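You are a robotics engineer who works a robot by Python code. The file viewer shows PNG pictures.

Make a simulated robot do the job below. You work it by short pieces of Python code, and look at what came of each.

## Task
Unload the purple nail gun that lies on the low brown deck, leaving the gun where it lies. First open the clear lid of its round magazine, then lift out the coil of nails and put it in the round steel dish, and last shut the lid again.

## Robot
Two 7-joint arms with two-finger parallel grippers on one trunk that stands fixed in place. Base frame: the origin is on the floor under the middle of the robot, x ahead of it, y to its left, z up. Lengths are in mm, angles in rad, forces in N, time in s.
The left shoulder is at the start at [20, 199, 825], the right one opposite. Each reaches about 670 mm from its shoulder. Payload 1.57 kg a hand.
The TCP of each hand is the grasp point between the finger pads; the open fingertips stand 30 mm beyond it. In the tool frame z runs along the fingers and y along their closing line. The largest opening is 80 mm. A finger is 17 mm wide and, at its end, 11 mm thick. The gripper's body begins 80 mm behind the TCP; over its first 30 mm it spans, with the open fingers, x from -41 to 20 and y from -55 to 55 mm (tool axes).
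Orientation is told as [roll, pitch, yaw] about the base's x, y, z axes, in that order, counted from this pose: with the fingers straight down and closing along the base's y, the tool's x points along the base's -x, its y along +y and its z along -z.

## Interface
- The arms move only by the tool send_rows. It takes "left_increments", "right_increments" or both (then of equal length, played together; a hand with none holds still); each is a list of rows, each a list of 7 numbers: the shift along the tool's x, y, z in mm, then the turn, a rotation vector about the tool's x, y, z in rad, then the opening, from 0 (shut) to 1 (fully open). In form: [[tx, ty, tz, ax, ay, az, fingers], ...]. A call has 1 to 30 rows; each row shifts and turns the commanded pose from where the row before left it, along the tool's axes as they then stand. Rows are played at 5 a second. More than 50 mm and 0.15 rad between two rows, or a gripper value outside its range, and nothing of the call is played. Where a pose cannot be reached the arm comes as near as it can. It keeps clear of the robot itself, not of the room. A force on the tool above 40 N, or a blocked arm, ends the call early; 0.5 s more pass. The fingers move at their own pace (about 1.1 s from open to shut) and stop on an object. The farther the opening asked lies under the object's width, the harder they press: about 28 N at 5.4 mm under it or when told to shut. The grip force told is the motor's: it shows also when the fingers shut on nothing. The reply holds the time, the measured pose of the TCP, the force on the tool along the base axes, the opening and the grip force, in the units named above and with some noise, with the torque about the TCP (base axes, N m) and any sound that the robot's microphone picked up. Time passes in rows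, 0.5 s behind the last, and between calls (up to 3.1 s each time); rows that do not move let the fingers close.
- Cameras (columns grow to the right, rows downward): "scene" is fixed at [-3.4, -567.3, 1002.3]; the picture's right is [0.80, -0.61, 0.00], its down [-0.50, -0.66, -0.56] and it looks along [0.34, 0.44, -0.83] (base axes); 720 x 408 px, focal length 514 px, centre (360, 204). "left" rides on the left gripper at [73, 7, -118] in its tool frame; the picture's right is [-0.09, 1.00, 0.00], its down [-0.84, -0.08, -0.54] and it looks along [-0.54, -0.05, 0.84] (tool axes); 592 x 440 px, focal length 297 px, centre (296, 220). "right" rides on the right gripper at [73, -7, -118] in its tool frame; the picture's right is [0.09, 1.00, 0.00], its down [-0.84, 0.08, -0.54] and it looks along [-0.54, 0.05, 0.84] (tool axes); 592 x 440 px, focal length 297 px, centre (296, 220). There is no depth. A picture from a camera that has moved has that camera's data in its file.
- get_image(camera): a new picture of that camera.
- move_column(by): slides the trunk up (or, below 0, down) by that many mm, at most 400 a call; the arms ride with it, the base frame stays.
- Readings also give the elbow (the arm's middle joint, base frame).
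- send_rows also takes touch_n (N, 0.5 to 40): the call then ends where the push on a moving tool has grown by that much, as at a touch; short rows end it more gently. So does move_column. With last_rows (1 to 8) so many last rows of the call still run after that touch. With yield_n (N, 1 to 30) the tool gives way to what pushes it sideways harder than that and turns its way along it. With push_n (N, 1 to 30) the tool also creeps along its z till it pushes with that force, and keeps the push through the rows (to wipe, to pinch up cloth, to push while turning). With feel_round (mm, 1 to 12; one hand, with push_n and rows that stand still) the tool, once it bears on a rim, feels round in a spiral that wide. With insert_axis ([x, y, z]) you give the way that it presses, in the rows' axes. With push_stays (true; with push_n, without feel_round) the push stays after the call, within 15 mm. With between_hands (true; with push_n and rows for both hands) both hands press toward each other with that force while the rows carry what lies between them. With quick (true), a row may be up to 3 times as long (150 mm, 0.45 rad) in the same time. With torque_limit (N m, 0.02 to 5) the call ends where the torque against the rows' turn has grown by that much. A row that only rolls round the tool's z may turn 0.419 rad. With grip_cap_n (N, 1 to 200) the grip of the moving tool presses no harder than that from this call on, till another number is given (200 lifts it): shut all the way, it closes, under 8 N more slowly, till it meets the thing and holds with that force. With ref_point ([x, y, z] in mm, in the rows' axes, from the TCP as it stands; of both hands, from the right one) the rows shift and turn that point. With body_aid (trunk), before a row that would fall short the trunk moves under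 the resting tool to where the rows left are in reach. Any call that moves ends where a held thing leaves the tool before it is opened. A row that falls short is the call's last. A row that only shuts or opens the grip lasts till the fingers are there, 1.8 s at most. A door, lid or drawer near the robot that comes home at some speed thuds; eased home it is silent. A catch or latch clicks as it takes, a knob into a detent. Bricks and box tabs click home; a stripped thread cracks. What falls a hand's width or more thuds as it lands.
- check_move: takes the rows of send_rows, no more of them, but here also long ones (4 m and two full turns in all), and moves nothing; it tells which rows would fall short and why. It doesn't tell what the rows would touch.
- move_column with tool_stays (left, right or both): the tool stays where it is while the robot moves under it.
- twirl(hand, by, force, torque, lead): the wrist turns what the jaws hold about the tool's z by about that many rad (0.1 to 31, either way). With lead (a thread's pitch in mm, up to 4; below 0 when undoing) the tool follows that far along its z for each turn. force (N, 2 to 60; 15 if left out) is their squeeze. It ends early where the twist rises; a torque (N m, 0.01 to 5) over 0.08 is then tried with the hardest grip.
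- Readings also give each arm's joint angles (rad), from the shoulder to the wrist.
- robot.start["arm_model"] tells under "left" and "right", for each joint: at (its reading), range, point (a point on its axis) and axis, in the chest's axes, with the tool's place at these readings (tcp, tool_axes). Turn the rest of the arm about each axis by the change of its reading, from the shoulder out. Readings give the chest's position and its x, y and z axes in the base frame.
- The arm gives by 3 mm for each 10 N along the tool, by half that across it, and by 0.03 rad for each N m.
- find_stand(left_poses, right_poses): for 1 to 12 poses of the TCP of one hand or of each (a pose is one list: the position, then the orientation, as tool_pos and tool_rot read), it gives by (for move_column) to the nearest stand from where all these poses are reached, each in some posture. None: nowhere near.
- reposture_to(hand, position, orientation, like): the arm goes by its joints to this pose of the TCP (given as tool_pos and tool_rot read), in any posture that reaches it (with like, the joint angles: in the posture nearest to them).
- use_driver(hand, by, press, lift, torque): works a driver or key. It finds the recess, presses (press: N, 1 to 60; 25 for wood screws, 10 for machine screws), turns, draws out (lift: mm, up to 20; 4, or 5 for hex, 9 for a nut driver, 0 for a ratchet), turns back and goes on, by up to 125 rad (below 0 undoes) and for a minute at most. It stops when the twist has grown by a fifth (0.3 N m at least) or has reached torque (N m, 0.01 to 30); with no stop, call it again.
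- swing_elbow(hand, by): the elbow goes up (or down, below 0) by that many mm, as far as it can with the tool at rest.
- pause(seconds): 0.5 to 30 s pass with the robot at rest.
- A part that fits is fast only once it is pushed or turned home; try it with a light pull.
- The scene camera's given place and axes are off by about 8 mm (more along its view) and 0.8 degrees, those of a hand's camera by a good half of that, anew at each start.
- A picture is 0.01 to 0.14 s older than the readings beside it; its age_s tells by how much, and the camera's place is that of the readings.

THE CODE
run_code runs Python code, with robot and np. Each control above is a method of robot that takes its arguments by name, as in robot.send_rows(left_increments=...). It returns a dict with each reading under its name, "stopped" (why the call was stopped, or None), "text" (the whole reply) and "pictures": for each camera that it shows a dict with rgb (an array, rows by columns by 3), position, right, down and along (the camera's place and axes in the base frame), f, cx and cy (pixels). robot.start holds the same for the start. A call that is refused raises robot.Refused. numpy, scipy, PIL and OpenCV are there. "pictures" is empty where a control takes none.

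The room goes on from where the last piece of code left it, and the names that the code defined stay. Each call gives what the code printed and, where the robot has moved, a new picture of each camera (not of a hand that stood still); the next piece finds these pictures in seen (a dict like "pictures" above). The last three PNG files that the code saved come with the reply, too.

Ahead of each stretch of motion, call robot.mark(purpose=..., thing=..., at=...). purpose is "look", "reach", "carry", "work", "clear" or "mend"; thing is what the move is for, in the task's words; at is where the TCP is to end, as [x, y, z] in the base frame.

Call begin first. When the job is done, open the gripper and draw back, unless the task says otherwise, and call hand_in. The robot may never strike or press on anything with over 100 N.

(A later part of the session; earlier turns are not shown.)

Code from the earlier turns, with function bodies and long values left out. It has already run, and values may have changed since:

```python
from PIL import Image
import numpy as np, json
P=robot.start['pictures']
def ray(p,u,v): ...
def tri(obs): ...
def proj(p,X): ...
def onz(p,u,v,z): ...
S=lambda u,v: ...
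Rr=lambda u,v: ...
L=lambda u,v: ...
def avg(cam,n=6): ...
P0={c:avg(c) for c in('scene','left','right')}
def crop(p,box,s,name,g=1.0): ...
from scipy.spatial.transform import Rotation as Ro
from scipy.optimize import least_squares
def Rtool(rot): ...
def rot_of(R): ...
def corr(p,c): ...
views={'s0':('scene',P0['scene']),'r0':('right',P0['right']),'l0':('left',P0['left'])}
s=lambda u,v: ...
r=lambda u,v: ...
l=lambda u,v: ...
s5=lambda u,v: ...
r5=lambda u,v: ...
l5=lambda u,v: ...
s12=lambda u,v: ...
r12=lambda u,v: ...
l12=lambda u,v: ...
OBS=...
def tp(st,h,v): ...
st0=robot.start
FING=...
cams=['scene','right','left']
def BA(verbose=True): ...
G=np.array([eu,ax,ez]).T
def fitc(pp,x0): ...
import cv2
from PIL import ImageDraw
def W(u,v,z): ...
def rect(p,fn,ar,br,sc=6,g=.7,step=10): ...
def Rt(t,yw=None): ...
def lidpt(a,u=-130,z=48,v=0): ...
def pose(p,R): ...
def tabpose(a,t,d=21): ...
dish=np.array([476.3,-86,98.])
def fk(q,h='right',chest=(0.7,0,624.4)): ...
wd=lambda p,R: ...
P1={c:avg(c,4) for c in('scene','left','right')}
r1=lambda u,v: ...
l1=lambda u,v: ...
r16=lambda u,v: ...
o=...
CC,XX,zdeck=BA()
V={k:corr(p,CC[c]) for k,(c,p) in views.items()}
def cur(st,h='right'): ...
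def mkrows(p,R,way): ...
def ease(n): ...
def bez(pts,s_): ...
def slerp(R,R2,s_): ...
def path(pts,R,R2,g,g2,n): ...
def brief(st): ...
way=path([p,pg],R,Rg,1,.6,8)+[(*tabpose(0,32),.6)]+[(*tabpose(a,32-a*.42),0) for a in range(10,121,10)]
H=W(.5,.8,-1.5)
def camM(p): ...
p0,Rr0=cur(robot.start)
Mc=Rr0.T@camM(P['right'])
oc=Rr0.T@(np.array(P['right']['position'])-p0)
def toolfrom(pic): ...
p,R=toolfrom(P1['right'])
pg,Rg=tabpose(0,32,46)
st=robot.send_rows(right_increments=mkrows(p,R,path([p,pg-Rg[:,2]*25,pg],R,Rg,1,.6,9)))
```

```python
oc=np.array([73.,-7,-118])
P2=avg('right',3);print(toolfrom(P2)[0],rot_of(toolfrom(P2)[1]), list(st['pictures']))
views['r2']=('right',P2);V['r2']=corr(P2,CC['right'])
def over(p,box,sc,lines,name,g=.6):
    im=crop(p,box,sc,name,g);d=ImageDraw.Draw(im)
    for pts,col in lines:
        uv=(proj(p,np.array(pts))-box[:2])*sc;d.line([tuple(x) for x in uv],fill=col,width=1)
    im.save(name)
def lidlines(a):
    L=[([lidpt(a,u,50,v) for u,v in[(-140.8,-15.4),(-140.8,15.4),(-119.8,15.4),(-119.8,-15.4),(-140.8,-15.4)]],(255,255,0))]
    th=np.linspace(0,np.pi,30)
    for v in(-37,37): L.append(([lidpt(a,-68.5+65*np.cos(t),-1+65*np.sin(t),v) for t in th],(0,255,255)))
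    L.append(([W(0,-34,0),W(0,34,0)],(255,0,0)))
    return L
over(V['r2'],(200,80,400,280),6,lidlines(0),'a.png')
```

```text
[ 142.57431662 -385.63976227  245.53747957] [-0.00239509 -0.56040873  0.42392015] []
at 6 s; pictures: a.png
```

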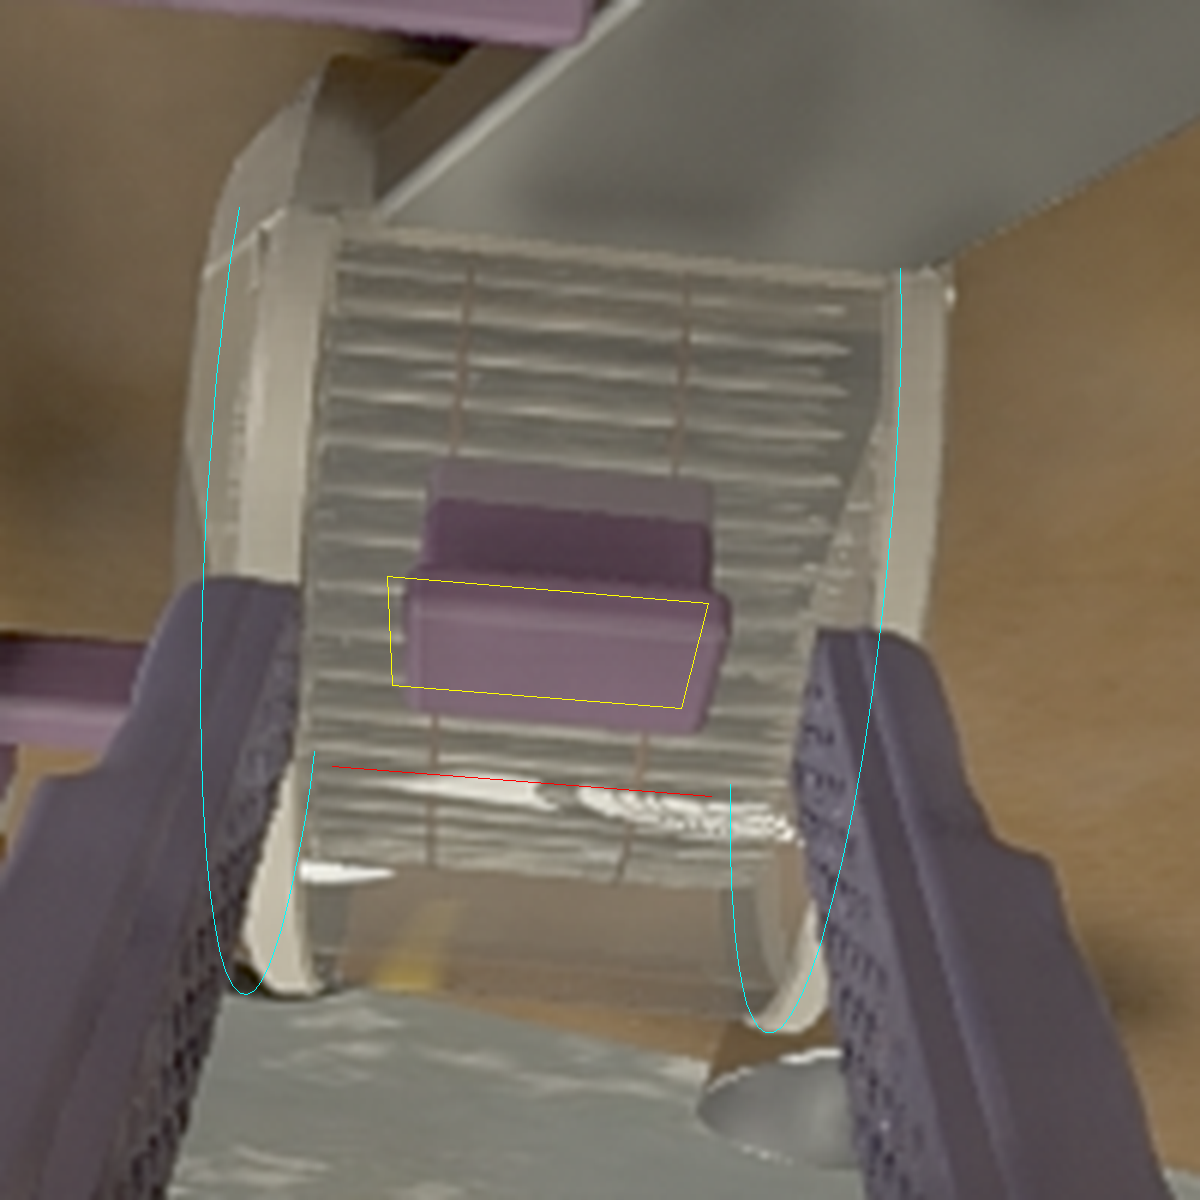

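```python
st=robot.pause(seconds=.5);brief(st)
q=robot.get_image(camera='right')['pictures']['right'];print(toolfrom(q)[0],q['position'],P2['position'],seen['right']['position'])
print(fk(st['right_joint angles'],chest=st['chest position'])[0])
a=cv2.cvtColor(np.asarray(q['rgb']).astype(np.uint8),cv2.COLOR_RGB2GRAY).astype(np.float32)[20:170,150:450];b=cv2.cvtColor(P2['rgb'].astype(np.uint8),cv2.COLOR_RGB2GRAY).astype(np.float32)[20:170,150:450]
print(cv2.phaseCorrelate(a,b))
```

```text
{'stopped': None, 'time_s': 6.0, 'right_tool_pos': [143.3, -387.1, 249.1], 'right_tool_rot': [-0.005, -0.56, 0.427], 'right_contact_force': [-0.1, -0.1, 1.0], 'right_mean force': [-0.23, 0.29, -0.01], 'right_ft_torque': [0.0, 0.0, 0.0], 'right_opening': 47.0, 'right_grip_force': 0.1, 'right_joint angles': [-1.021, 0.522, 0.702, 1.897, 1.419, -0.915, -1.07], 'right_elbow': [-141.6, -330.3, 511.8], 'chest position': [0.8, 0.1, 632.1]}
[ 142.69135082 -385.71086626  245.81450268] [  32.  -443.1  307.1] [  31.8 -443.   306.7] [  31.8 -443.   306.7]
[ 143.90324398 -386.54339294  248.90157896]
((-0.02365897085158508, 0.308223441373471), 0.9509657524956597)
at 6 s; pictures: scene
```

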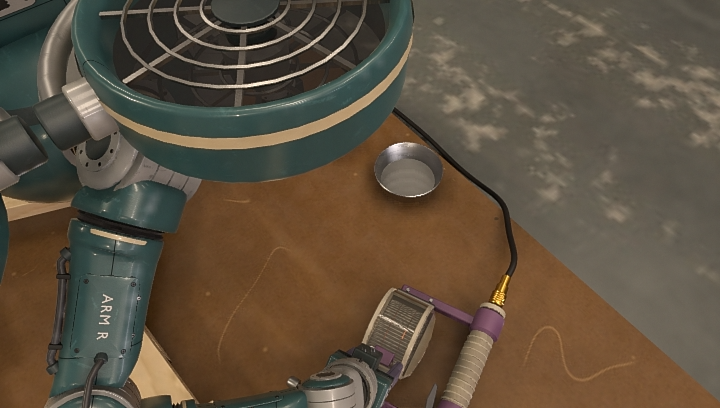

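```python
r26=lambda u,v:('r2',200+u/6,80+v/6)
for k,o in {'t_near_h':[r26(406,607)],'t_near_y':[r26(728,633)],'t_far_y':[r26(704,735)],'t_far_h':[r26(411,711)]}.items(): OBS[k]+=o
print({k:proj(V['r2'],XX[k]).round(1) for k in XX})
crop(P2,(0,0,592,300),3,'b.png',.7)
crop(P0['scene'],(270,330,420,408),8,'a.png',.7)
```

```text
{'d1': array([ 29.3, 179.7]), 'd2': array([250.5, 237.5]), 'd3': array([412. , 244.7]), 'd4': array([543.9, 237. ]), 'd5': array([449.8, 284.1]), 'd6': array([480.6, 279.5]), 'd7': array([528.5, 271.8]), 'd8': array([362.5, 265.3]), 'screw1': array([305. , 211.2]), 'screw2': array([265.9, 207.8]), 't_near_h': array([264.6, 176. ]), 't_near_y': array([318.8, 180. ]), 't_far_y': array([313.6, 198.7]), 't_far_h': array([265.7, 195.3]), 'tape': array([537.9, 277.6]), 'brass': array([197. , 234.9]), 'hinge_y': array([318.8, 212.7]), 'hinge_h': array([254.7, 208.8])}
at 6 s; pictures: b.png, a.png
```

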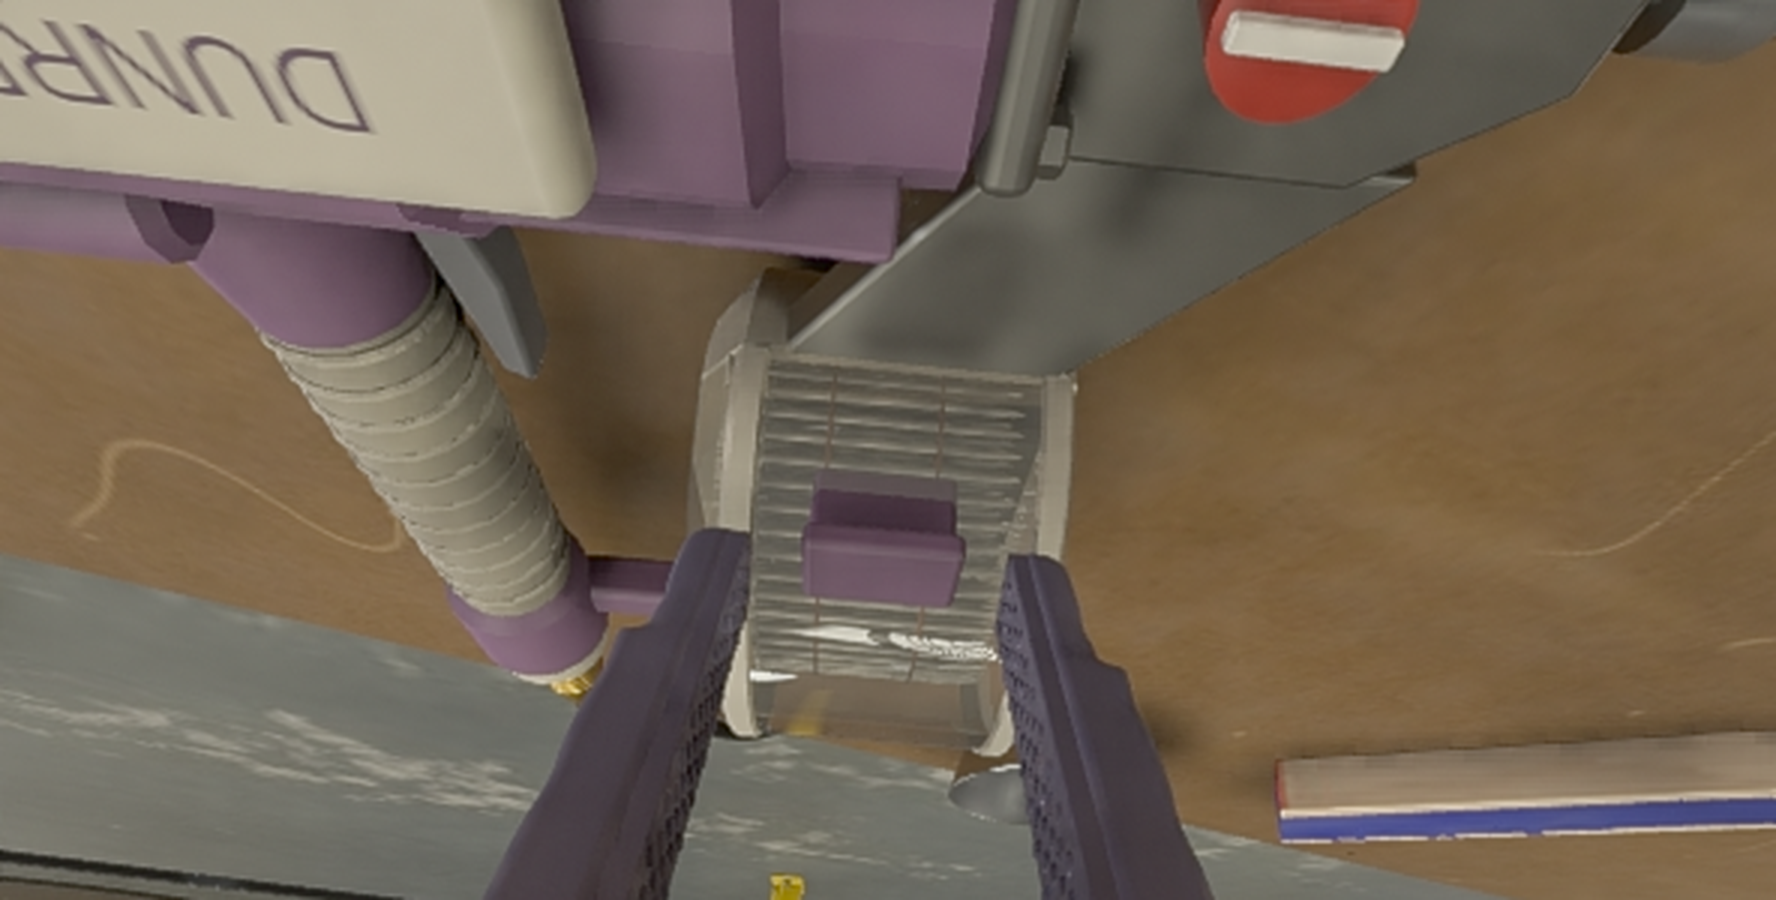

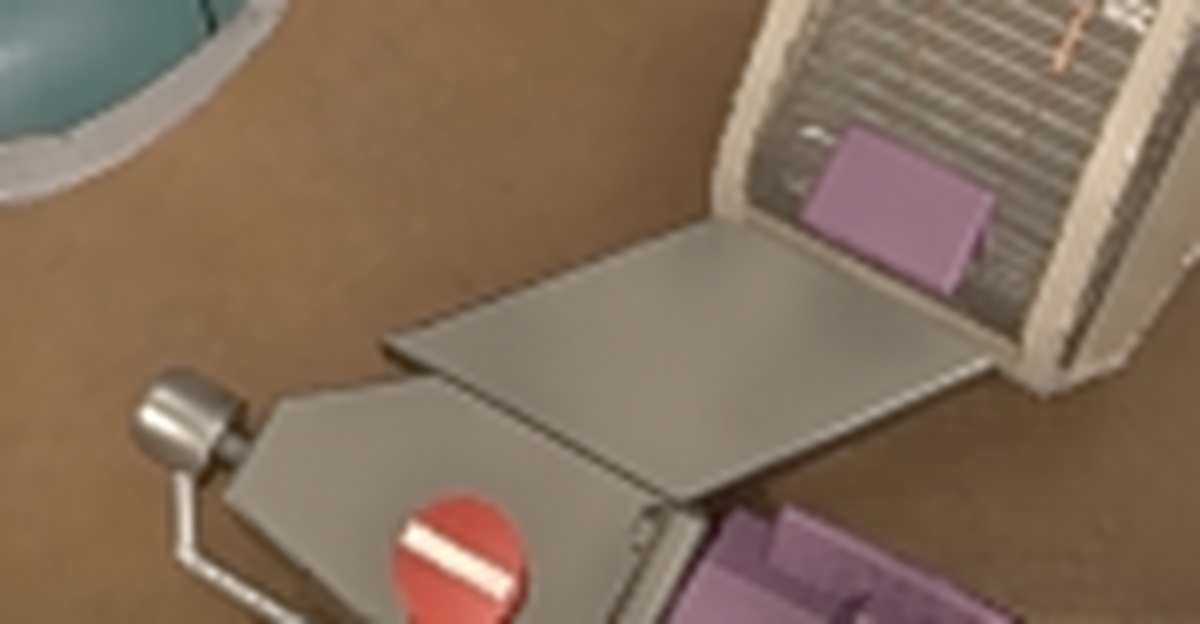

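```python
r2=lambda u,v:('r2',u/3,v/3)
OBS['d1'].append(r2(90,537));OBS['d3'].append(r2(1239,735));OBS['d4'].append(r2(1636,713))
OBS['plate']=[r2(1417,176),('s0',270+385/8,330+342/8)]
OBS['rib']=[r2(892,262),('s0',270+787/8,330+503/8),r(600,33)]
FT=[(657,527,1,-40),(662,600,-1,-40),(1096,562,1,40),(1078,633,-1,40),(748,533,1,-23.5),(1008,555,1,23.5)]
FTl=[(662,542,1,-40),(681,612,-1,-40),(1112,499,1,40),(1106,575,-1,40)]
Ml=cur(robot.start,'left')[1].T@camM(P['left'])
TC={'right':dict(position=oc,right=Mc[:,0],down=Mc[:,1],along=Mc[:,2],f=297.2,cx=296,cy=220),'left':dict(position=oc*[1,-1,1],right=Ml[:,0],down=Ml[:,1],along=Ml[:,2],f=297.2,cx=296,cy=220)}
def BA2():
    names=list(OBS);hv=[k for k in views if k[0]!='s'];n0=21+6*len(hv)
    X0=[tri([(corr(views[v][1],CC[views[v][0]]),u,w) for v,u,w in OBS[n]])[0] for n in names]
    def getV(x):
        C={c:x[6*i:6*i+6] for i,c in enumerate(cams)};E={k:x[21+6*i:27+6*i] for i,k in enumerate(hv)}
        return C,E,{k:corr(p,C[c]+E.get(k,0)) for k,(c,p) in views.items()}
    def res(x,show=False):
        C,E,V=getV(x);zd,fw,fz=x[18:21];X=x[n0:].reshape(-1,3)
        out=[C['scene'][:3]/np.array([5,5,12]),C['scene'][3:]/.012]
        for c in cams[1:]: out+=[C[c][:3]/np.array([3,3,5]),C[c][3:]/.006]
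        for k in E: out+=[E[k][:3]/1.5,E[k][3:]/.002]
        out.append([(fw-7.5)/1.5,(fz-30)/1])
        for n,xx in zip(names,X):
            e=[(proj(V[v],xx)-[u,w]) for v,u,w in OBS[n]]
            out+=[k/.5 for k in e]
            if n[0]=='d' and n[1].isdigit(): out.append([(xx[2]-zd)/.3])
            if show: print(n,xx.round(1),np.abs(e).max().round(1))
        for (v,u,w),h,sx,y in FING[8:]: out.append((proj(V[v],tp(st0,h,[sx*fw,y,fz]))-[u,w])/1.5)
        for h,F in(('right',FT),('left',FTl)):
            tc=corr(TC[h],C[h])
            for u,w,sx,y in F:
                e=proj(tc,[sx*fw,y,fz])-[u/3,w/3];out.append(e/1.)
                if show:print(h,e.round(1),end='')
        return np.concatenate(out)
    x0=np.concatenate([np.zeros(18),[97,7.5,30],np.zeros(6*len(hv)),np.ravel(X0)])
    sol=least_squares(res,x0,x_scale='jac',loss='soft_l1',f_scale=2);res(sol.x,True)
    C,E,V=getV(sol.x);print();print({k:v.round(3).tolist() for k,v in{**C,**E}.items()},sol.cost)
    return C,E,V,dict(zip(names,sol.x[n0:].reshape(-1,3))),sol.x[18]
CC,EE,V,XX,zdeck=BA2()
for k in XX:
    if k[0]!='d':print(k,(G.T@(XX[k]-H)).round(1))
pt,Rtt=toolfrom(corr(P2,EE['r2']));print('tool',pt)
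tabc=np.mean([XX[k] for k in XX if k[:2]=='t_'],0)
print('tab top in tool',Rtt.T@(tabc-pt),'in G',G.T@(tabc-pt))
```

```text
d1 [ 527.8 -616.5   95. ] 0.4
d2 [ 550.9 -273.2   95. ] 0.3
d3 [397.2  -1.7  95. ] 0.2
d4 [243.7 141.5  95. ] 0.2
d5 [550.5 313.3  95. ] 0.2
d6 [471.  325.4  95. ] 0.1
d7 [366.2 337.7  95. ] 0.1
d8 [560.5  13.9  95. ] 0.3
screw1 [ 287.1 -298.4  156. ] 0.2
screw2 [ 305.1 -338.3  155.9] 0.4
t_near_h [ 163.  -393.1  213.7] 0.5
t_near_y [ 150.1 -365.   213.5] 0.5
t_far_y [ 169.1 -356.5  213.7] 0.7
t_far_h [ 181.9 -384.5  213.7] 0.4
tape [308.8 235.5 133.8] 0.2
brass [ 443.  -386.6  154.1] 0.8
hinge_y [ 270.5 -290.4  162. ] 0.1
hinge_h [ 298.5 -352.9  164.1] 0.0
plate [  79.4 -318.3  156.3] 0.1
rib [ 119.4 -399.1  186. ] 0.4
right [ 0.2 -0.5]right [-0.1 -0.5]right [-0.1  0.3]right [ 0.3 -0. ]right [0.5 0.1]right [-0.4  0.1]left [ 0.2 -0.6]left [0.  0.2]left [-0.7  0.2]left [0.3 0.2]
{'scene': [0.75, -2.193, 16.863, 0.0, -0.015, 0.021], 'right': [4.088, -4.408, -2.506, -0.004, -0.007, -0.001], 'left': [-0.45, -0.089, 1.074, -0.001, 0.0, 0.004], 'r0': [0.869, 0.012, 0.042, 0.0, -0.0, -0.001], 'l0': [0.753, 0.38, -0.151, -0.0, 0.001, 0.0], 'r1': [-0.159, 0.461, -0.034, -0.001, -0.001, 0.0], 'l1': [-0.049, -0.652, -0.386, 0.0, -0.001, 0.0], 'r2': [-0.917, -0.024, -0.593, -0.0, 0.0, -0.0]} 23.8663839147598
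screw1 [11.1 21.2 -6.4]
screw2 [ 11.1 -22.6  -6.5]
t_near_h [-141.   -14.    51.3]
t_near_y [-141.2   16.9   51.1]
t_far_y [-120.4   16.8   51.3]
t_far_h [-120.3  -14.    51.3]
tape [250.7 498.8 -28.6]
brass [ 116.8 -123.4   -8.3]
hinge_y [-0.8 35.3 -0.4]
hinge_h [ -1.  -33.2   1.7]
plate [-186.4   88.6   -6.1]
rib [-183.2   -1.6   23.6]
tool [ 142.51418317 -386.65656972  245.82829481]
tab top in tool [-5.16235157  1.24163197 41.24626565] in G [ 26.30154315   1.1364525  -32.19290694]
at 6 s; pictures: none, as the robot has not moved
```

```python
H_img=tabc+G@np.array([130,0,-51.])
p,R=cur(st)
H=p+(tabc-pt)+G@np.array([130,0,-51.])
def lidpt(a,u=-130,z=48.7,v=0):
    c,s_=np.cos(np.radians(a)),np.sin(np.radians(a))
    return W(u*c+z*s_,v,-u*s_+z*c)
print(H,H_img)
pg,Rg=tabpose(0,32,20)
robot.mark(purpose='reach',thing='tab of the clear lid',at=pg.tolist())
way=path([p,pg-Rg[:,2]*12,pg],R,Rg,.6,.55,4)+[(pg,Rg,0)]
st=robot.send_rows(right_increments=mkrows(p,R,way),grip_cap_n=15)
cmd=(pg,Rg);brief(st);print(pg)
```

```text
[ 285.27123057 -321.71167072  165.90709306] [ 284.48541374 -321.26824044  162.63538787]
{'stopped': None, 'time_s': 8.5, 'right_tool_pos': [157.4, -379.6, 230.8], 'right_tool_rot': [0.004, -0.556, 0.423], 'right_contact_force': [0.7, -1.7, 0.4], 'right_ft_torque': [0.04, -0.02, 0.01], 'right_opening': 31.9, 'right_grip_force': 13.9, 'right_joint angles': [-0.892, 0.483, 0.646, 1.848, 1.319, -0.96, -1.058], 'right_elbow': [-127.9, -327.4, 486.5], "right joints allow a turn about the tool's z of": [5.061, -1.92], 'chest position': [0.2, -0.8, 632.1]}
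[ 157.14254041 -379.59901566  231.56805498]
at 8 s; pictures: scene, right
```

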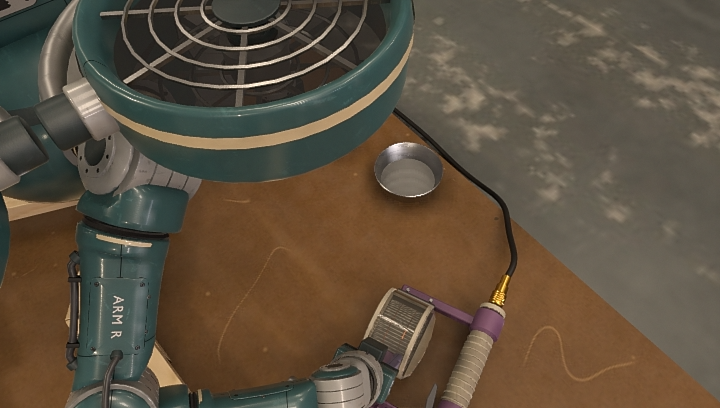

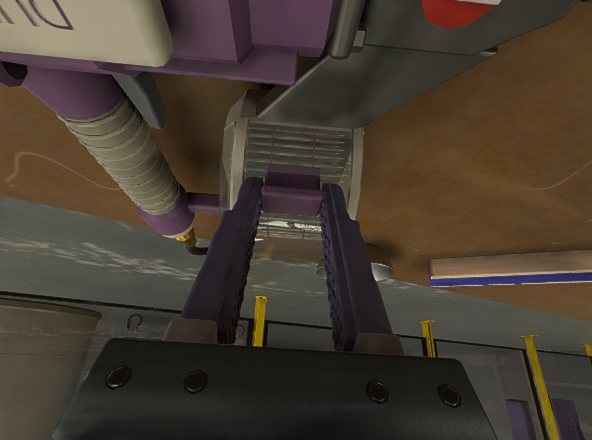

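```python
P3=seen['right']
def tilt(a): return 32-52*(1-np.exp(-a/52))
def arc(angs,g=0): return [(*tabpose(a,tilt(a),20),g) for a in angs]
way=arc([1,2.5,4.5,6.5,8.5,10.5,12.5,14.5])
robot.mark(purpose='work',thing='clear lid of the magazine',at=tabpose(105,tilt(105),20)[0].tolist())
st=robot.send_rows(right_increments=mkrows(*cmd,way),touch_n=13)
cmd=way[-1][:2];print(st['text']);print(cmd[0],rot_of(cmd[1]))
```

```text
time_s: 10.7
left_tool_pos: [241.0, -26.8, 347.8]
left_tool_rot: [-0.001, 0.001, -0.001]
left_contact_force: [0.3, 0.4, 0.3]
left_ft_torque: [0.0, -0.03, 0.01]
left_opening: 80.2
left_grip_force: 0.1
left_joint angles: [0.836, 0.014, -1.187, 1.82, 0.871, -2.012, 1.494]
left_elbow: [204.4, 178.7, 478.8]
right_tool_pos: [177.0, -371.8, 262.8]
right_tool_rot: [0.0, -0.334, 0.419]
right_contact_force: [1.2, 0.2, -3.2]
right_ft_torque: [-0.06, 0.15, 0.05]
right_opening: 31.9
right_grip_force: 14.3
right_joint angles: [-0.855, 0.656, 0.613, 2.08, 1.044, -1.199, -0.56]
right_elbow: [-101.6, -358.0, 496.5]
right joints allow a turn about the tool's z of: [4.363, -2.618]
trunk travel left (down, up): [-7.0, 1233.0]
chest position: [-0.0, -0.4, 632.1]
chest axes: [[1.0, 0.0, 0.0002], [0.0, 1.0, 0.0001], [-0.0002, -0.0001, 1.0]]
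[ 175.64870572 -371.2381031   264.47597477] [ 0.         -0.33765363  0.42434204]
at 11 s; pictures: scene, right
```

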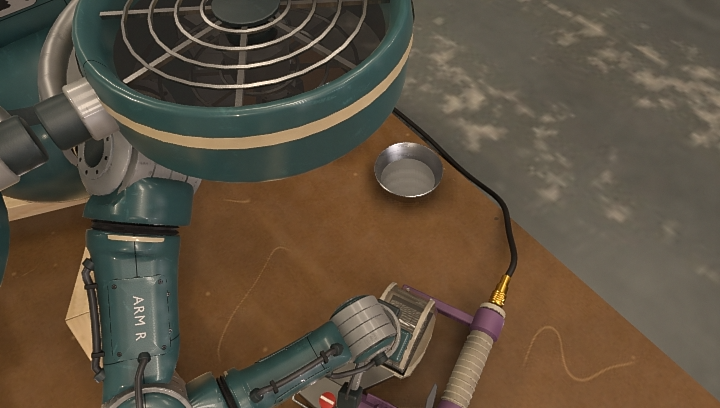

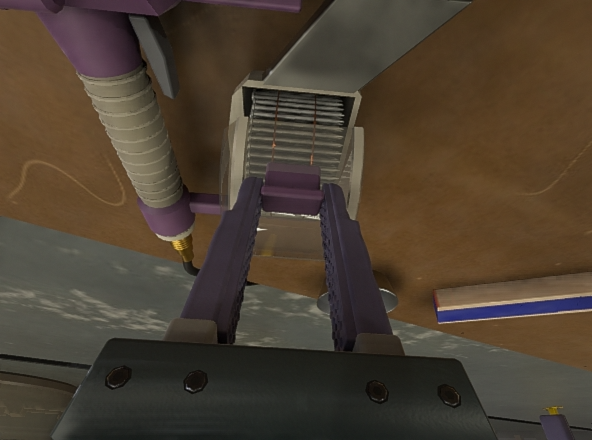

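```python
way=arc(14.5+(75-14.5)*ease(13))
st=robot.send_rows(right_increments=mkrows(*cmd,way),grip_cap_n=8)
cmd=way[-1][:2];brief(st);print(cmd[0],rot_of(cmd[1]))
```

```text
{'stopped': None, 'time_s': 14.1, 'right_tool_pos': [301.4, -314.3, 322.5], 'right_tool_rot': [0.0, 0.139, 0.421], 'right_contact_force': [-0.3, 0.3, -1.7], 'right_ft_torque': [-0.05, 0.06, 0.0], 'right_opening': 31.9, 'right_grip_force': 8.5, 'right_joint angles': [0.559, 0.93, -0.585, 1.719, 1.058, -1.85, 0.047], 'right_elbow': [119.4, -384.1, 512.5], "right joints allow a turn about the tool's z of": [2.967, -3.142], 'chest position': [-0.4, 0.7, 631.2]}
[ 299.92204567 -315.09256936  323.90122035] [0.         0.13453269 0.42434204]
at 14 s; pictures: scene, right
```

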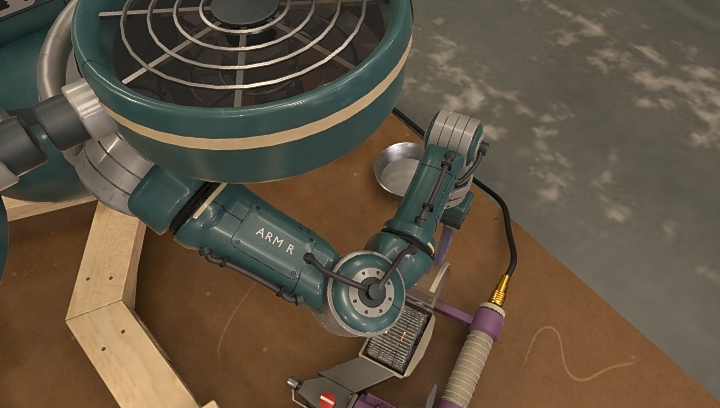

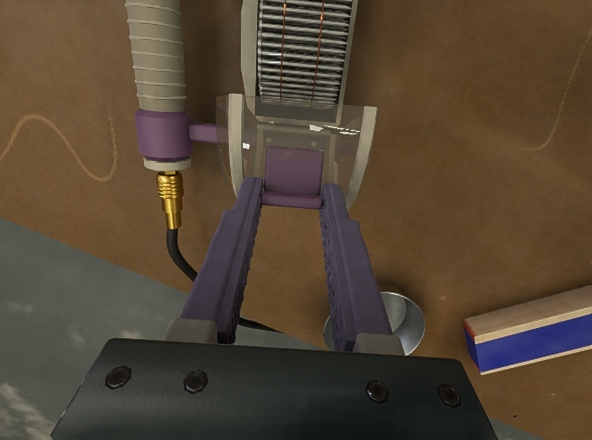

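```python
P4=seen['right'];st4=st
way=arc(np.arange(77,116.1,2))
rows=mkrows(*cmd,way)
c=robot.check_move(right_increments=rows)['text'];print(c)
if 'every row' in c:
    st=robot.send_rows(right_increments=rows,touch_n=3)
    brief(st)
    p,R=cur(st);d=G.T@(p+R[:,2]*20-H);print(d,np.hypot(d[0],d[2]),np.degrees(np.arctan2(d[2],-d[0])-np.arctan2(48.7,130)))
```

```text
every row is in reach
{'stopped': "stopped in row 6 (right hand): the force on the tool changed by as much as was asked; the commanded pose now lies on the row's line, as far along as the tool got", 'time_s': 15.8, 'right_tool_pos': [319.9, -306.5, 319.8], 'right_tool_rot': [0.001, 0.165, 0.424], 'right_contact_force': [0.2, -0.4, -2.9], 'right_ft_torque': [0.03, -0.13, 0.03], 'right_opening': 31.9, 'right_grip_force': 8.1, 'right_joint angles': [0.716, 0.887, -0.759, 1.595, 1.082, -1.82, 0.052], 'right_elbow': [143.9, -374.4, 519.0], "right joints allow a turn about the tool's z of": [2.967, -3.142], 'chest position': [-0.3, 0.4, 633.3], 'stopped in row 6 (right hand)': "the force on the tool changed by as much as was asked; the commanded pose now lies on the row's line, as far along as the tool got"}
[ 34.53546824  -0.37373211 134.1645497 ] 138.53817149852327 83.8984749289341
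at 16 s; pictures: scene, right
```

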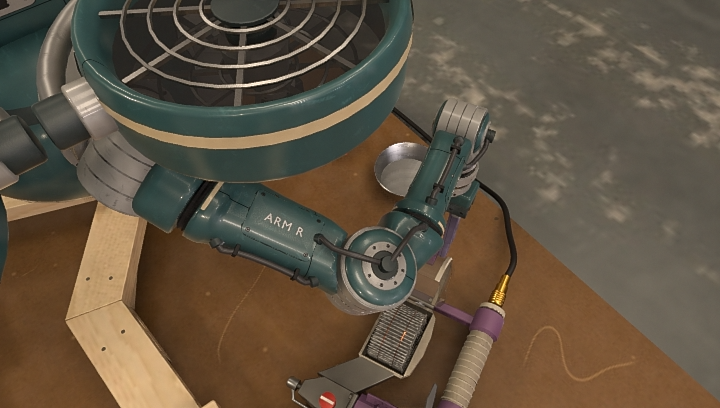

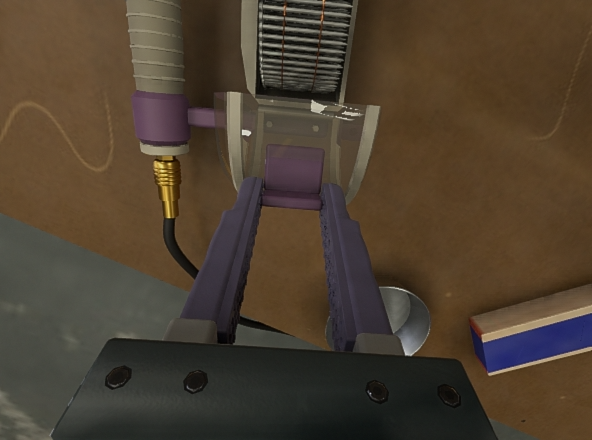

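```python
def lidang(st):
    p,R=cur(st);d=G.T@(p+R[:,2]*20-H);a=np.arctan2(d[2],-d[0]);F=G.T@np.array(st['right_contact_force'])
    print('r',np.hypot(d[0],d[2]).round(1),'v',d[1].round(1),'ang',np.degrees(a-np.arctan2(48.7,130)).round(1),'Ft',(F[0]*np.sin(a)+F[2]*np.cos(a)).round(1),'Fr',(-F[0]*np.cos(a)+F[2]*np.sin(a)).round(1))
    return np.degrees(a-np.arctan2(48.7,130))
a0=lidang(st)
cmd=tabpose(a0,tilt(a0),20)
way=arc(np.arange(a0+2,122,2))
way=[(p-(p+R[:,2]*20-H)*(.7/138.8),R,g) for p,R,g in way]
rows=mkrows(*cmd,way)
c=robot.check_move(right_increments=rows)['text'];print(c)
if 'every row' in c:
    st=robot.send_rows(right_increments=rows,touch_n=5.5)
    brief(st);a1=lidang(st)
```

```text
r 138.5 v -0.4 ang 83.9 Ft 0.7 Fr -2.8
every row is in reach
{'stopped': "stopped in row 19 (right hand): the force on the tool changed by as much as was asked; the commanded pose now lies on the row's line, as far along as the tool got", 'time_s': 20.0, 'right_tool_pos': [381.8, -278.4, 279.1], 'right_tool_rot': [-0.001, 0.267, 0.423], 'right_contact_force': [0.7, 0.0, 0.1], 'right_ft_torque': [-0.04, 0.06, 0.06], 'right_opening': 31.9, 'right_grip_force': 8.6, 'right_joint angles': [0.981, 0.456, -0.92, 0.831, 0.902, -1.721, -0.188], 'right_elbow': [215.3, -284.6, 518.3], "right joints allow a turn about the tool's z of": [3.491, -2.793], 'chest position': [0.3, 0.8, 631.5], 'stopped in row 19 (right hand)': "the force on the tool changed by as much as was asked; the commanded pose now lies on the row's line, as far along as the tool got"}
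r 137.6 v -0.3 ang 116.4 Ft 0.4 Fr 0.5
at 20 s; pictures: scene, right
```

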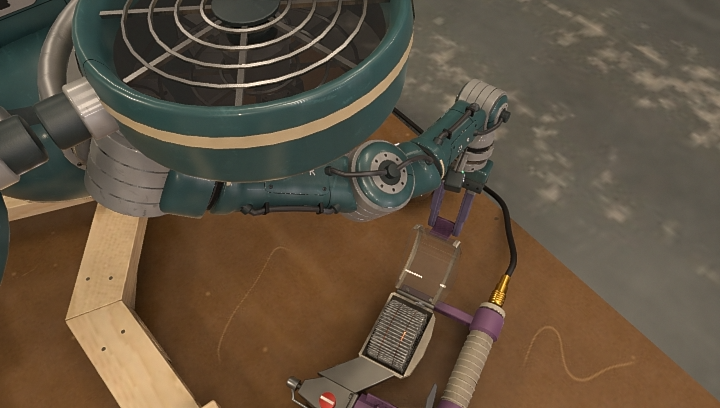

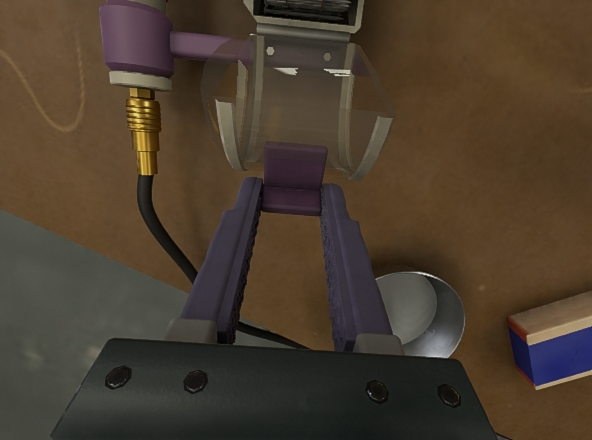

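```python
st5=st;P5=seen['right'];S5=avg('scene',4)
V['r4']=corr(P4,CC['right']);V['r3']=corr(P3,CC['right']);V['s5']=corr(S5,CC['scene']);V['r5']=corr(P5,CC['right'])
print(toolfrom(P4)[0]-st4['right_tool_pos'],toolfrom(P5)[0]-st5['right_tool_pos'])
Wi=lambda u,v,z:H_img+G@np.array([u,v,z],float)
rect(V['r4'],lambda a,b:Wi(a,b,40),(-150,30),(-60,60)).save('a.png')
rect(V['s5'],lambda a,b:Wi(a,b,40),(-150,30),(-60,60)).save('b.png')
im=Image.new('RGB',(1400,900));im.paste(crop(P1['scene'],(330,220,470,400),5,'c.png',.7),(0,0));im.paste(crop(S5,(330,220,470,400),5,'c.png',.7),(700,0));im.save('c.png')
def shift(A,B,box):
    f=lambda p:np.asarray(p['rgb'],np.float32).mean(2)[box[1]:box[3],box[0]:box[2]].copy()
    a,b=f(A),f(B);return cv2.phaseCorrelate(a,b,cv2.createHanningWindow(a.shape[::-1],cv2.CV_32F))
print(shift(P1['scene'],S5,(440,280,520,400)),shift(P0['scene'],S5,(280,368,360,408)))
```

```text
[-1.26769405  0.50733887 -1.92000083] [-1.00768874  2.63496784 -1.62867599]
((-0.20995604386316558, -0.1739976949064186), 0.90213582833608) ((-0.17397627866211707, 0.09836526805498025), 0.989273453950882)
at 20 s; pictures: a.png, b.png, c.png
```

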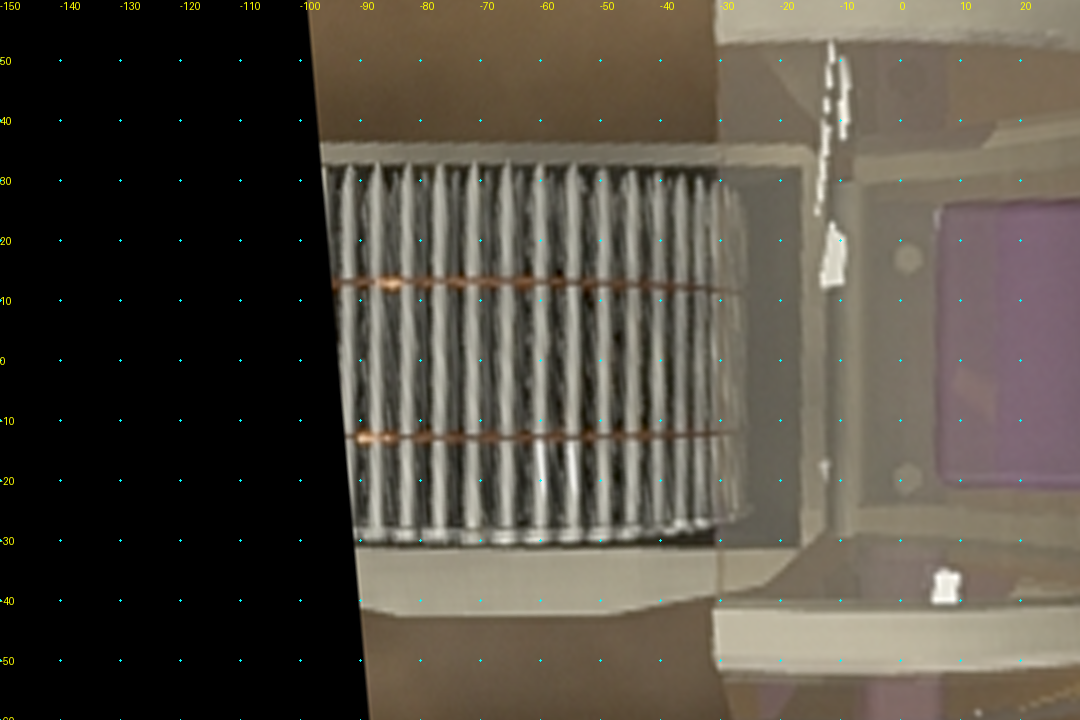

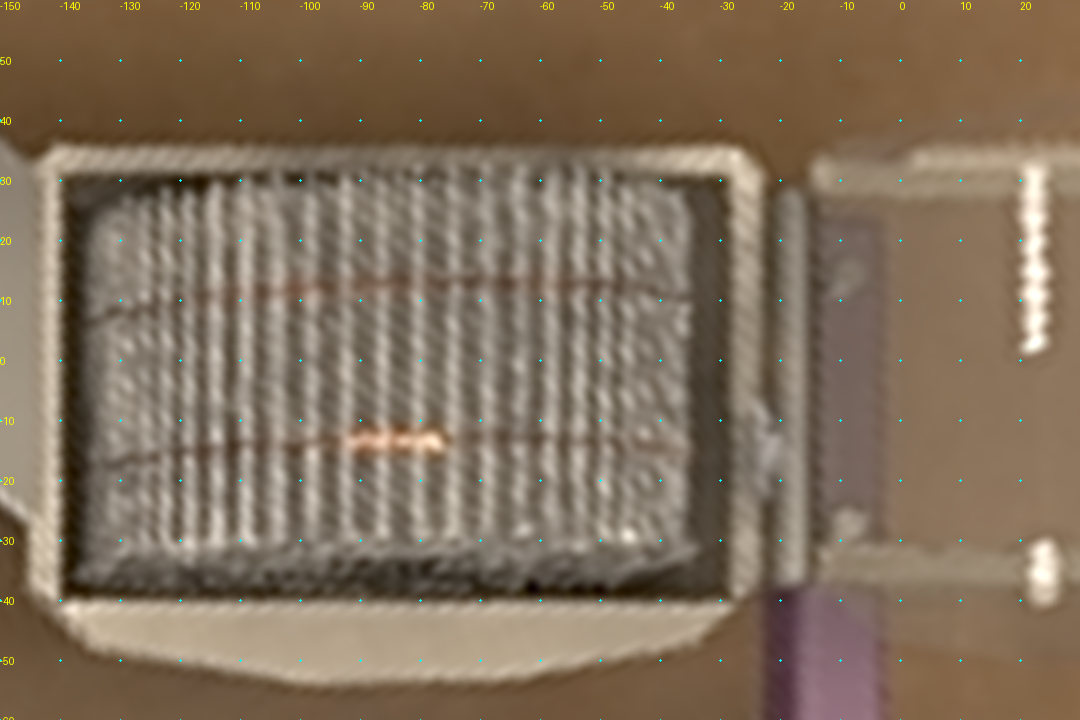

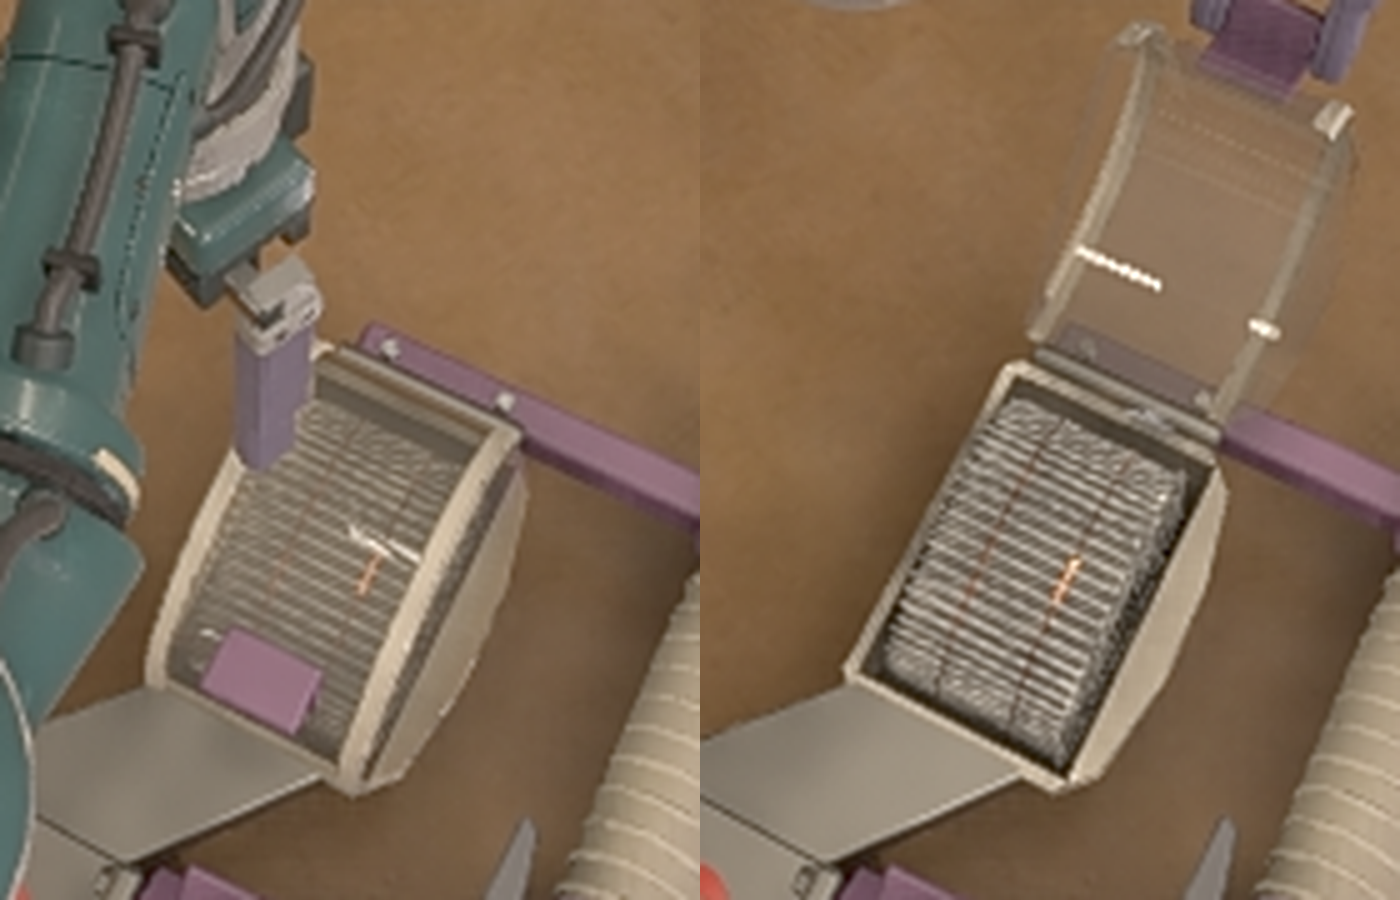

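```python
tang=[]
for k,X in(('s5',Wi(-135.8,0,40)),('s5',Wi(-35.3,0,40)),('r4',Wi(-25.8,0,40)),('r0',Wi(-33.5,5,51))):
    o=G.T@(V[k]['position']-H_img);x=G.T@(X-H_img);tang.append((o[[0,2]],(x-o)[[0,2]]))
o,d=ray(V['r2'],200+550/6,80+876/6);tang.append(((G.T@(o-H_img))[[0,2]],(G.T@d)[[0,2]]))
cr=lambda a,b:a[0]*b[1]-a[1]*b[0]
so=least_squares(lambda x:[abs(cr(d/np.linalg.norm(d),x[:2]-o))-x[2] for o,d in tang],[-68,-10,51]);print(so.x,so.fun)
Rc=Rt(27);tipc=W(-64.5,1,7);pc=tipc-Rc[:,2]*30
p,R=cur(st5);tip0=p+R[:,2]*30
tip1=tipc-Rc[:,2]*58
tw=path([tip0,tip0+G@[12,0,95],W(0,0,185),tip1-Rc[:,2]*70,tip1],R,Rc,.6,1,15)
way=[(p,R,.58)]+[(t-Rx[:,2]*30,Rx,min(1,.6+i*.06)) for i,(t,Rx,g) in enumerate(tw)]
th=np.linspace(0,np.pi,60);lid=np.array([lidpt(117,-68.5+66*np.cos(t),-2+66*np.sin(t)) for t in th]+[lidpt(117,u,-2) for u in range(-134,0,3)])
for t,Rx,g in tw: print((G.T@(t-H)).round(),min(np.linalg.norm(lid-(t-Rx[:,2]*k),axis=1).min() for k in range(0,110,5)).round())
rows=mkrows(p,R,way);print(np.abs(np.array(rows)).max(0).round(2),max(np.linalg.norm(r_[:3]) for r_ in rows))
print(G.T@(dish-H))
pd=dish+[0,0,51]+(pc-W(-68,1,-10))
ext=[(pc,Rc,1),(pc+[0,0,82],Rc,0),(pc+G@[0,110,82],Rc,0),(pc+G@[150,137,82],Rc,0),(pd+[0,0,70],Rc,0),(pd-[0,0,6],Rc,0)]
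print(robot.check_move(right_increments=mkrows(p,R,way+ext))['text'],wd(pd,Rc))
```

```text
[-70.98848707  -6.79093784  49.90636796] [ 0.0895528   0.71734092 -1.36132057  0.98279348 -0.42836663]
[99. -0. 95.] 11.0
[ 98.  -0. 109.] 17.0
[ 92.  -0. 125.] 24.0
[ 81.  -0. 140.] 28.0
[ 64.  -0. 151.] 30.0
[ 40.  -0. 156.] 41.0
[ 12.   0. 156.] 59.0
[-17.   0. 150.] 81.0
[-45.   0. 138.] 101.0
[-68.   1. 124.] 115.0
[-84.   1. 107.] 122.0
[-93.   1.  91.] 122.0
[-95.   1.  77.] 118.0
[-94.   1.  66.] 111.0
[-91.   1.  59.] 106.0
[31.64  0.17 14.51  0.    0.07  0.    1.  ] 31.94249525039063
[271.13390187 136.15575539 -67.90709306]
every row is in reach 440.31047373299253
at 20 s; pictures: scene
```

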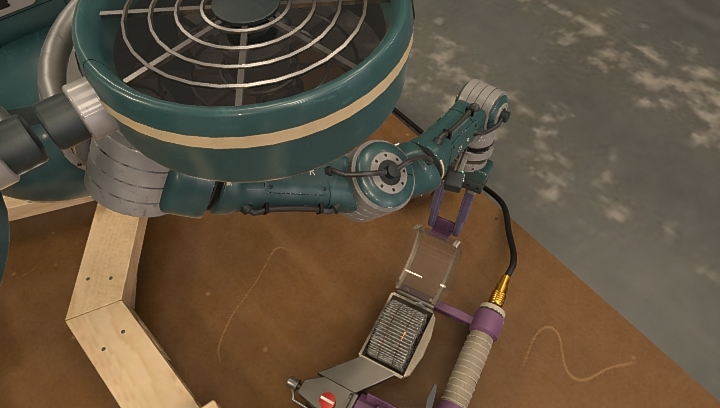

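```python
tipc=W(-65.5,1,7);pc=tipc-Rc[:,2]*30;tip1=tipc-Rc[:,2]*52
p,R=cur(st5)
robot.mark(purpose='clear',thing='tab of the clear lid',at=p.tolist())
st=robot.send_rows(right_increments=[[0,0,0,0,0,0,.58]],grip_cap_n=200);brief(st)
p,R=cur(st);tip0=p+R[:,2]*30
tw=path([tip0,tip0+G@[12,0,95],W(0,0,185),tip1-Rc[:,2]*75,tip1],R,Rc,.6,1,15)
way=[(t-Rx[:,2]*30,Rx,min(1,.58+i*.06)) for i,(t,Rx,g) in enumerate(tw)]
if st['right_opening']>40:
    robot.mark(purpose='reach',thing='coil of nails',at=pc.tolist())
    st=robot.send_rows(right_increments=mkrows(p,R,way));brief(st);print(way[-1][0],rot_of(Rc))
```

```text
{'stopped': None, 'time_s': 21.4, 'right_tool_pos': [381.6, -277.0, 279.2], 'right_tool_rot': [-0.001, 0.265, 0.423], 'right_contact_force': [-1.2, -1.1, 0.0], 'right_mean force': [0.4, -0.22, 0.1], 'right_ft_torque': [0.04, 0.02, -0.03], 'right_opening': 46.0, 'right_grip_force': 0.0, 'right_joint angles': [0.979, 0.456, -0.918, 0.836, 0.901, -1.723, -0.185], 'right_elbow': [215.7, -285.0, 520.6], "right joints allow a turn about the tool's z of": [3.665, -2.793], 'chest position': [-0.2, 0.8, 631.6]}
{'stopped': None, 'time_s': 25.8, 'right_tool_pos': [191.5, -361.9, 245.0], 'right_tool_rot': [-0.002, -0.469, 0.424], 'right_contact_force': [-0.5, 0.1, 0.6], 'right_ft_torque': [0.0, -0.01, 0.04], 'right_opening': 79.9, 'right_grip_force': 0.0, 'right_joint angles': [-0.742, 0.494, 0.602, 1.979, 1.061, -1.148, -0.778], 'right_elbow': [-102.3, -325.4, 467.5], "right joints allow a turn about the tool's z of": [6.109, -2.443], 'chest position': [0.5, -0.8, 631.8]}
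[ 191.24318333 -363.09534219  245.96962804] [-2.77555756e-17 -4.71238898e-01  4.24342039e-01]
at 26 s; pictures: scene, right
```

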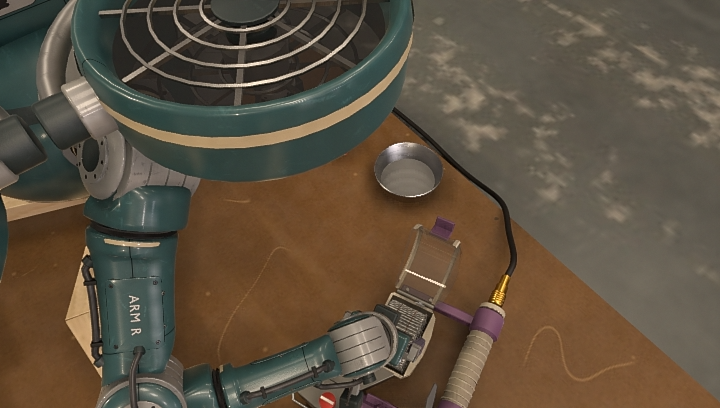

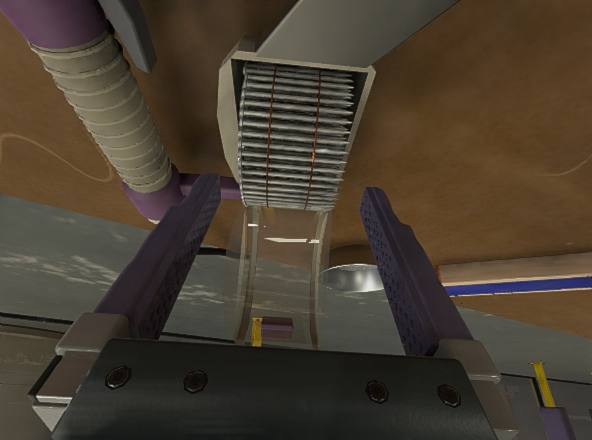

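```python
P6=avg('right',3);V['r6']=corr(P6,CC['right']);S6=avg('scene',3);V['s6']=corr(S6,CC['scene']);st6=st
def camread(pic,st):
    p,R=cur(st);tc=corr(TC['right'],CC['right']);q=dict(pic);q['position']=p+R@tc['position']
    for k in('right','down','along'):q[k]=R@tc[k]
    return q
Q=camread(P6,st);print(toolfrom(P6)[0]-st['right_tool_pos'])
th=np.linspace(0,np.pi,30)
Ls=[([W(-70+50*np.cos(t),v,-7+50*np.sin(t)) for t in th],(0,255,255)) for v in(-31,33,-13,13)]
Ls+=[([W(u,v,-3) for u,v in[(-133,-37),(-133,42),(-6,42),(-6,-37),(-133,-37)]],(255,0,0)),lidlines(117)[0]]
over(Q,(170,30,410,350),4,Ls,'a.png')
Hs=H;H=H_img
over(V['s6'],(380,205,480,315),9,lidlines(117),'b.png');H=Hs
```

```text
[-1.78871128  0.16932109 -1.27045957]
at 26 s; pictures: a.png, b.png
```

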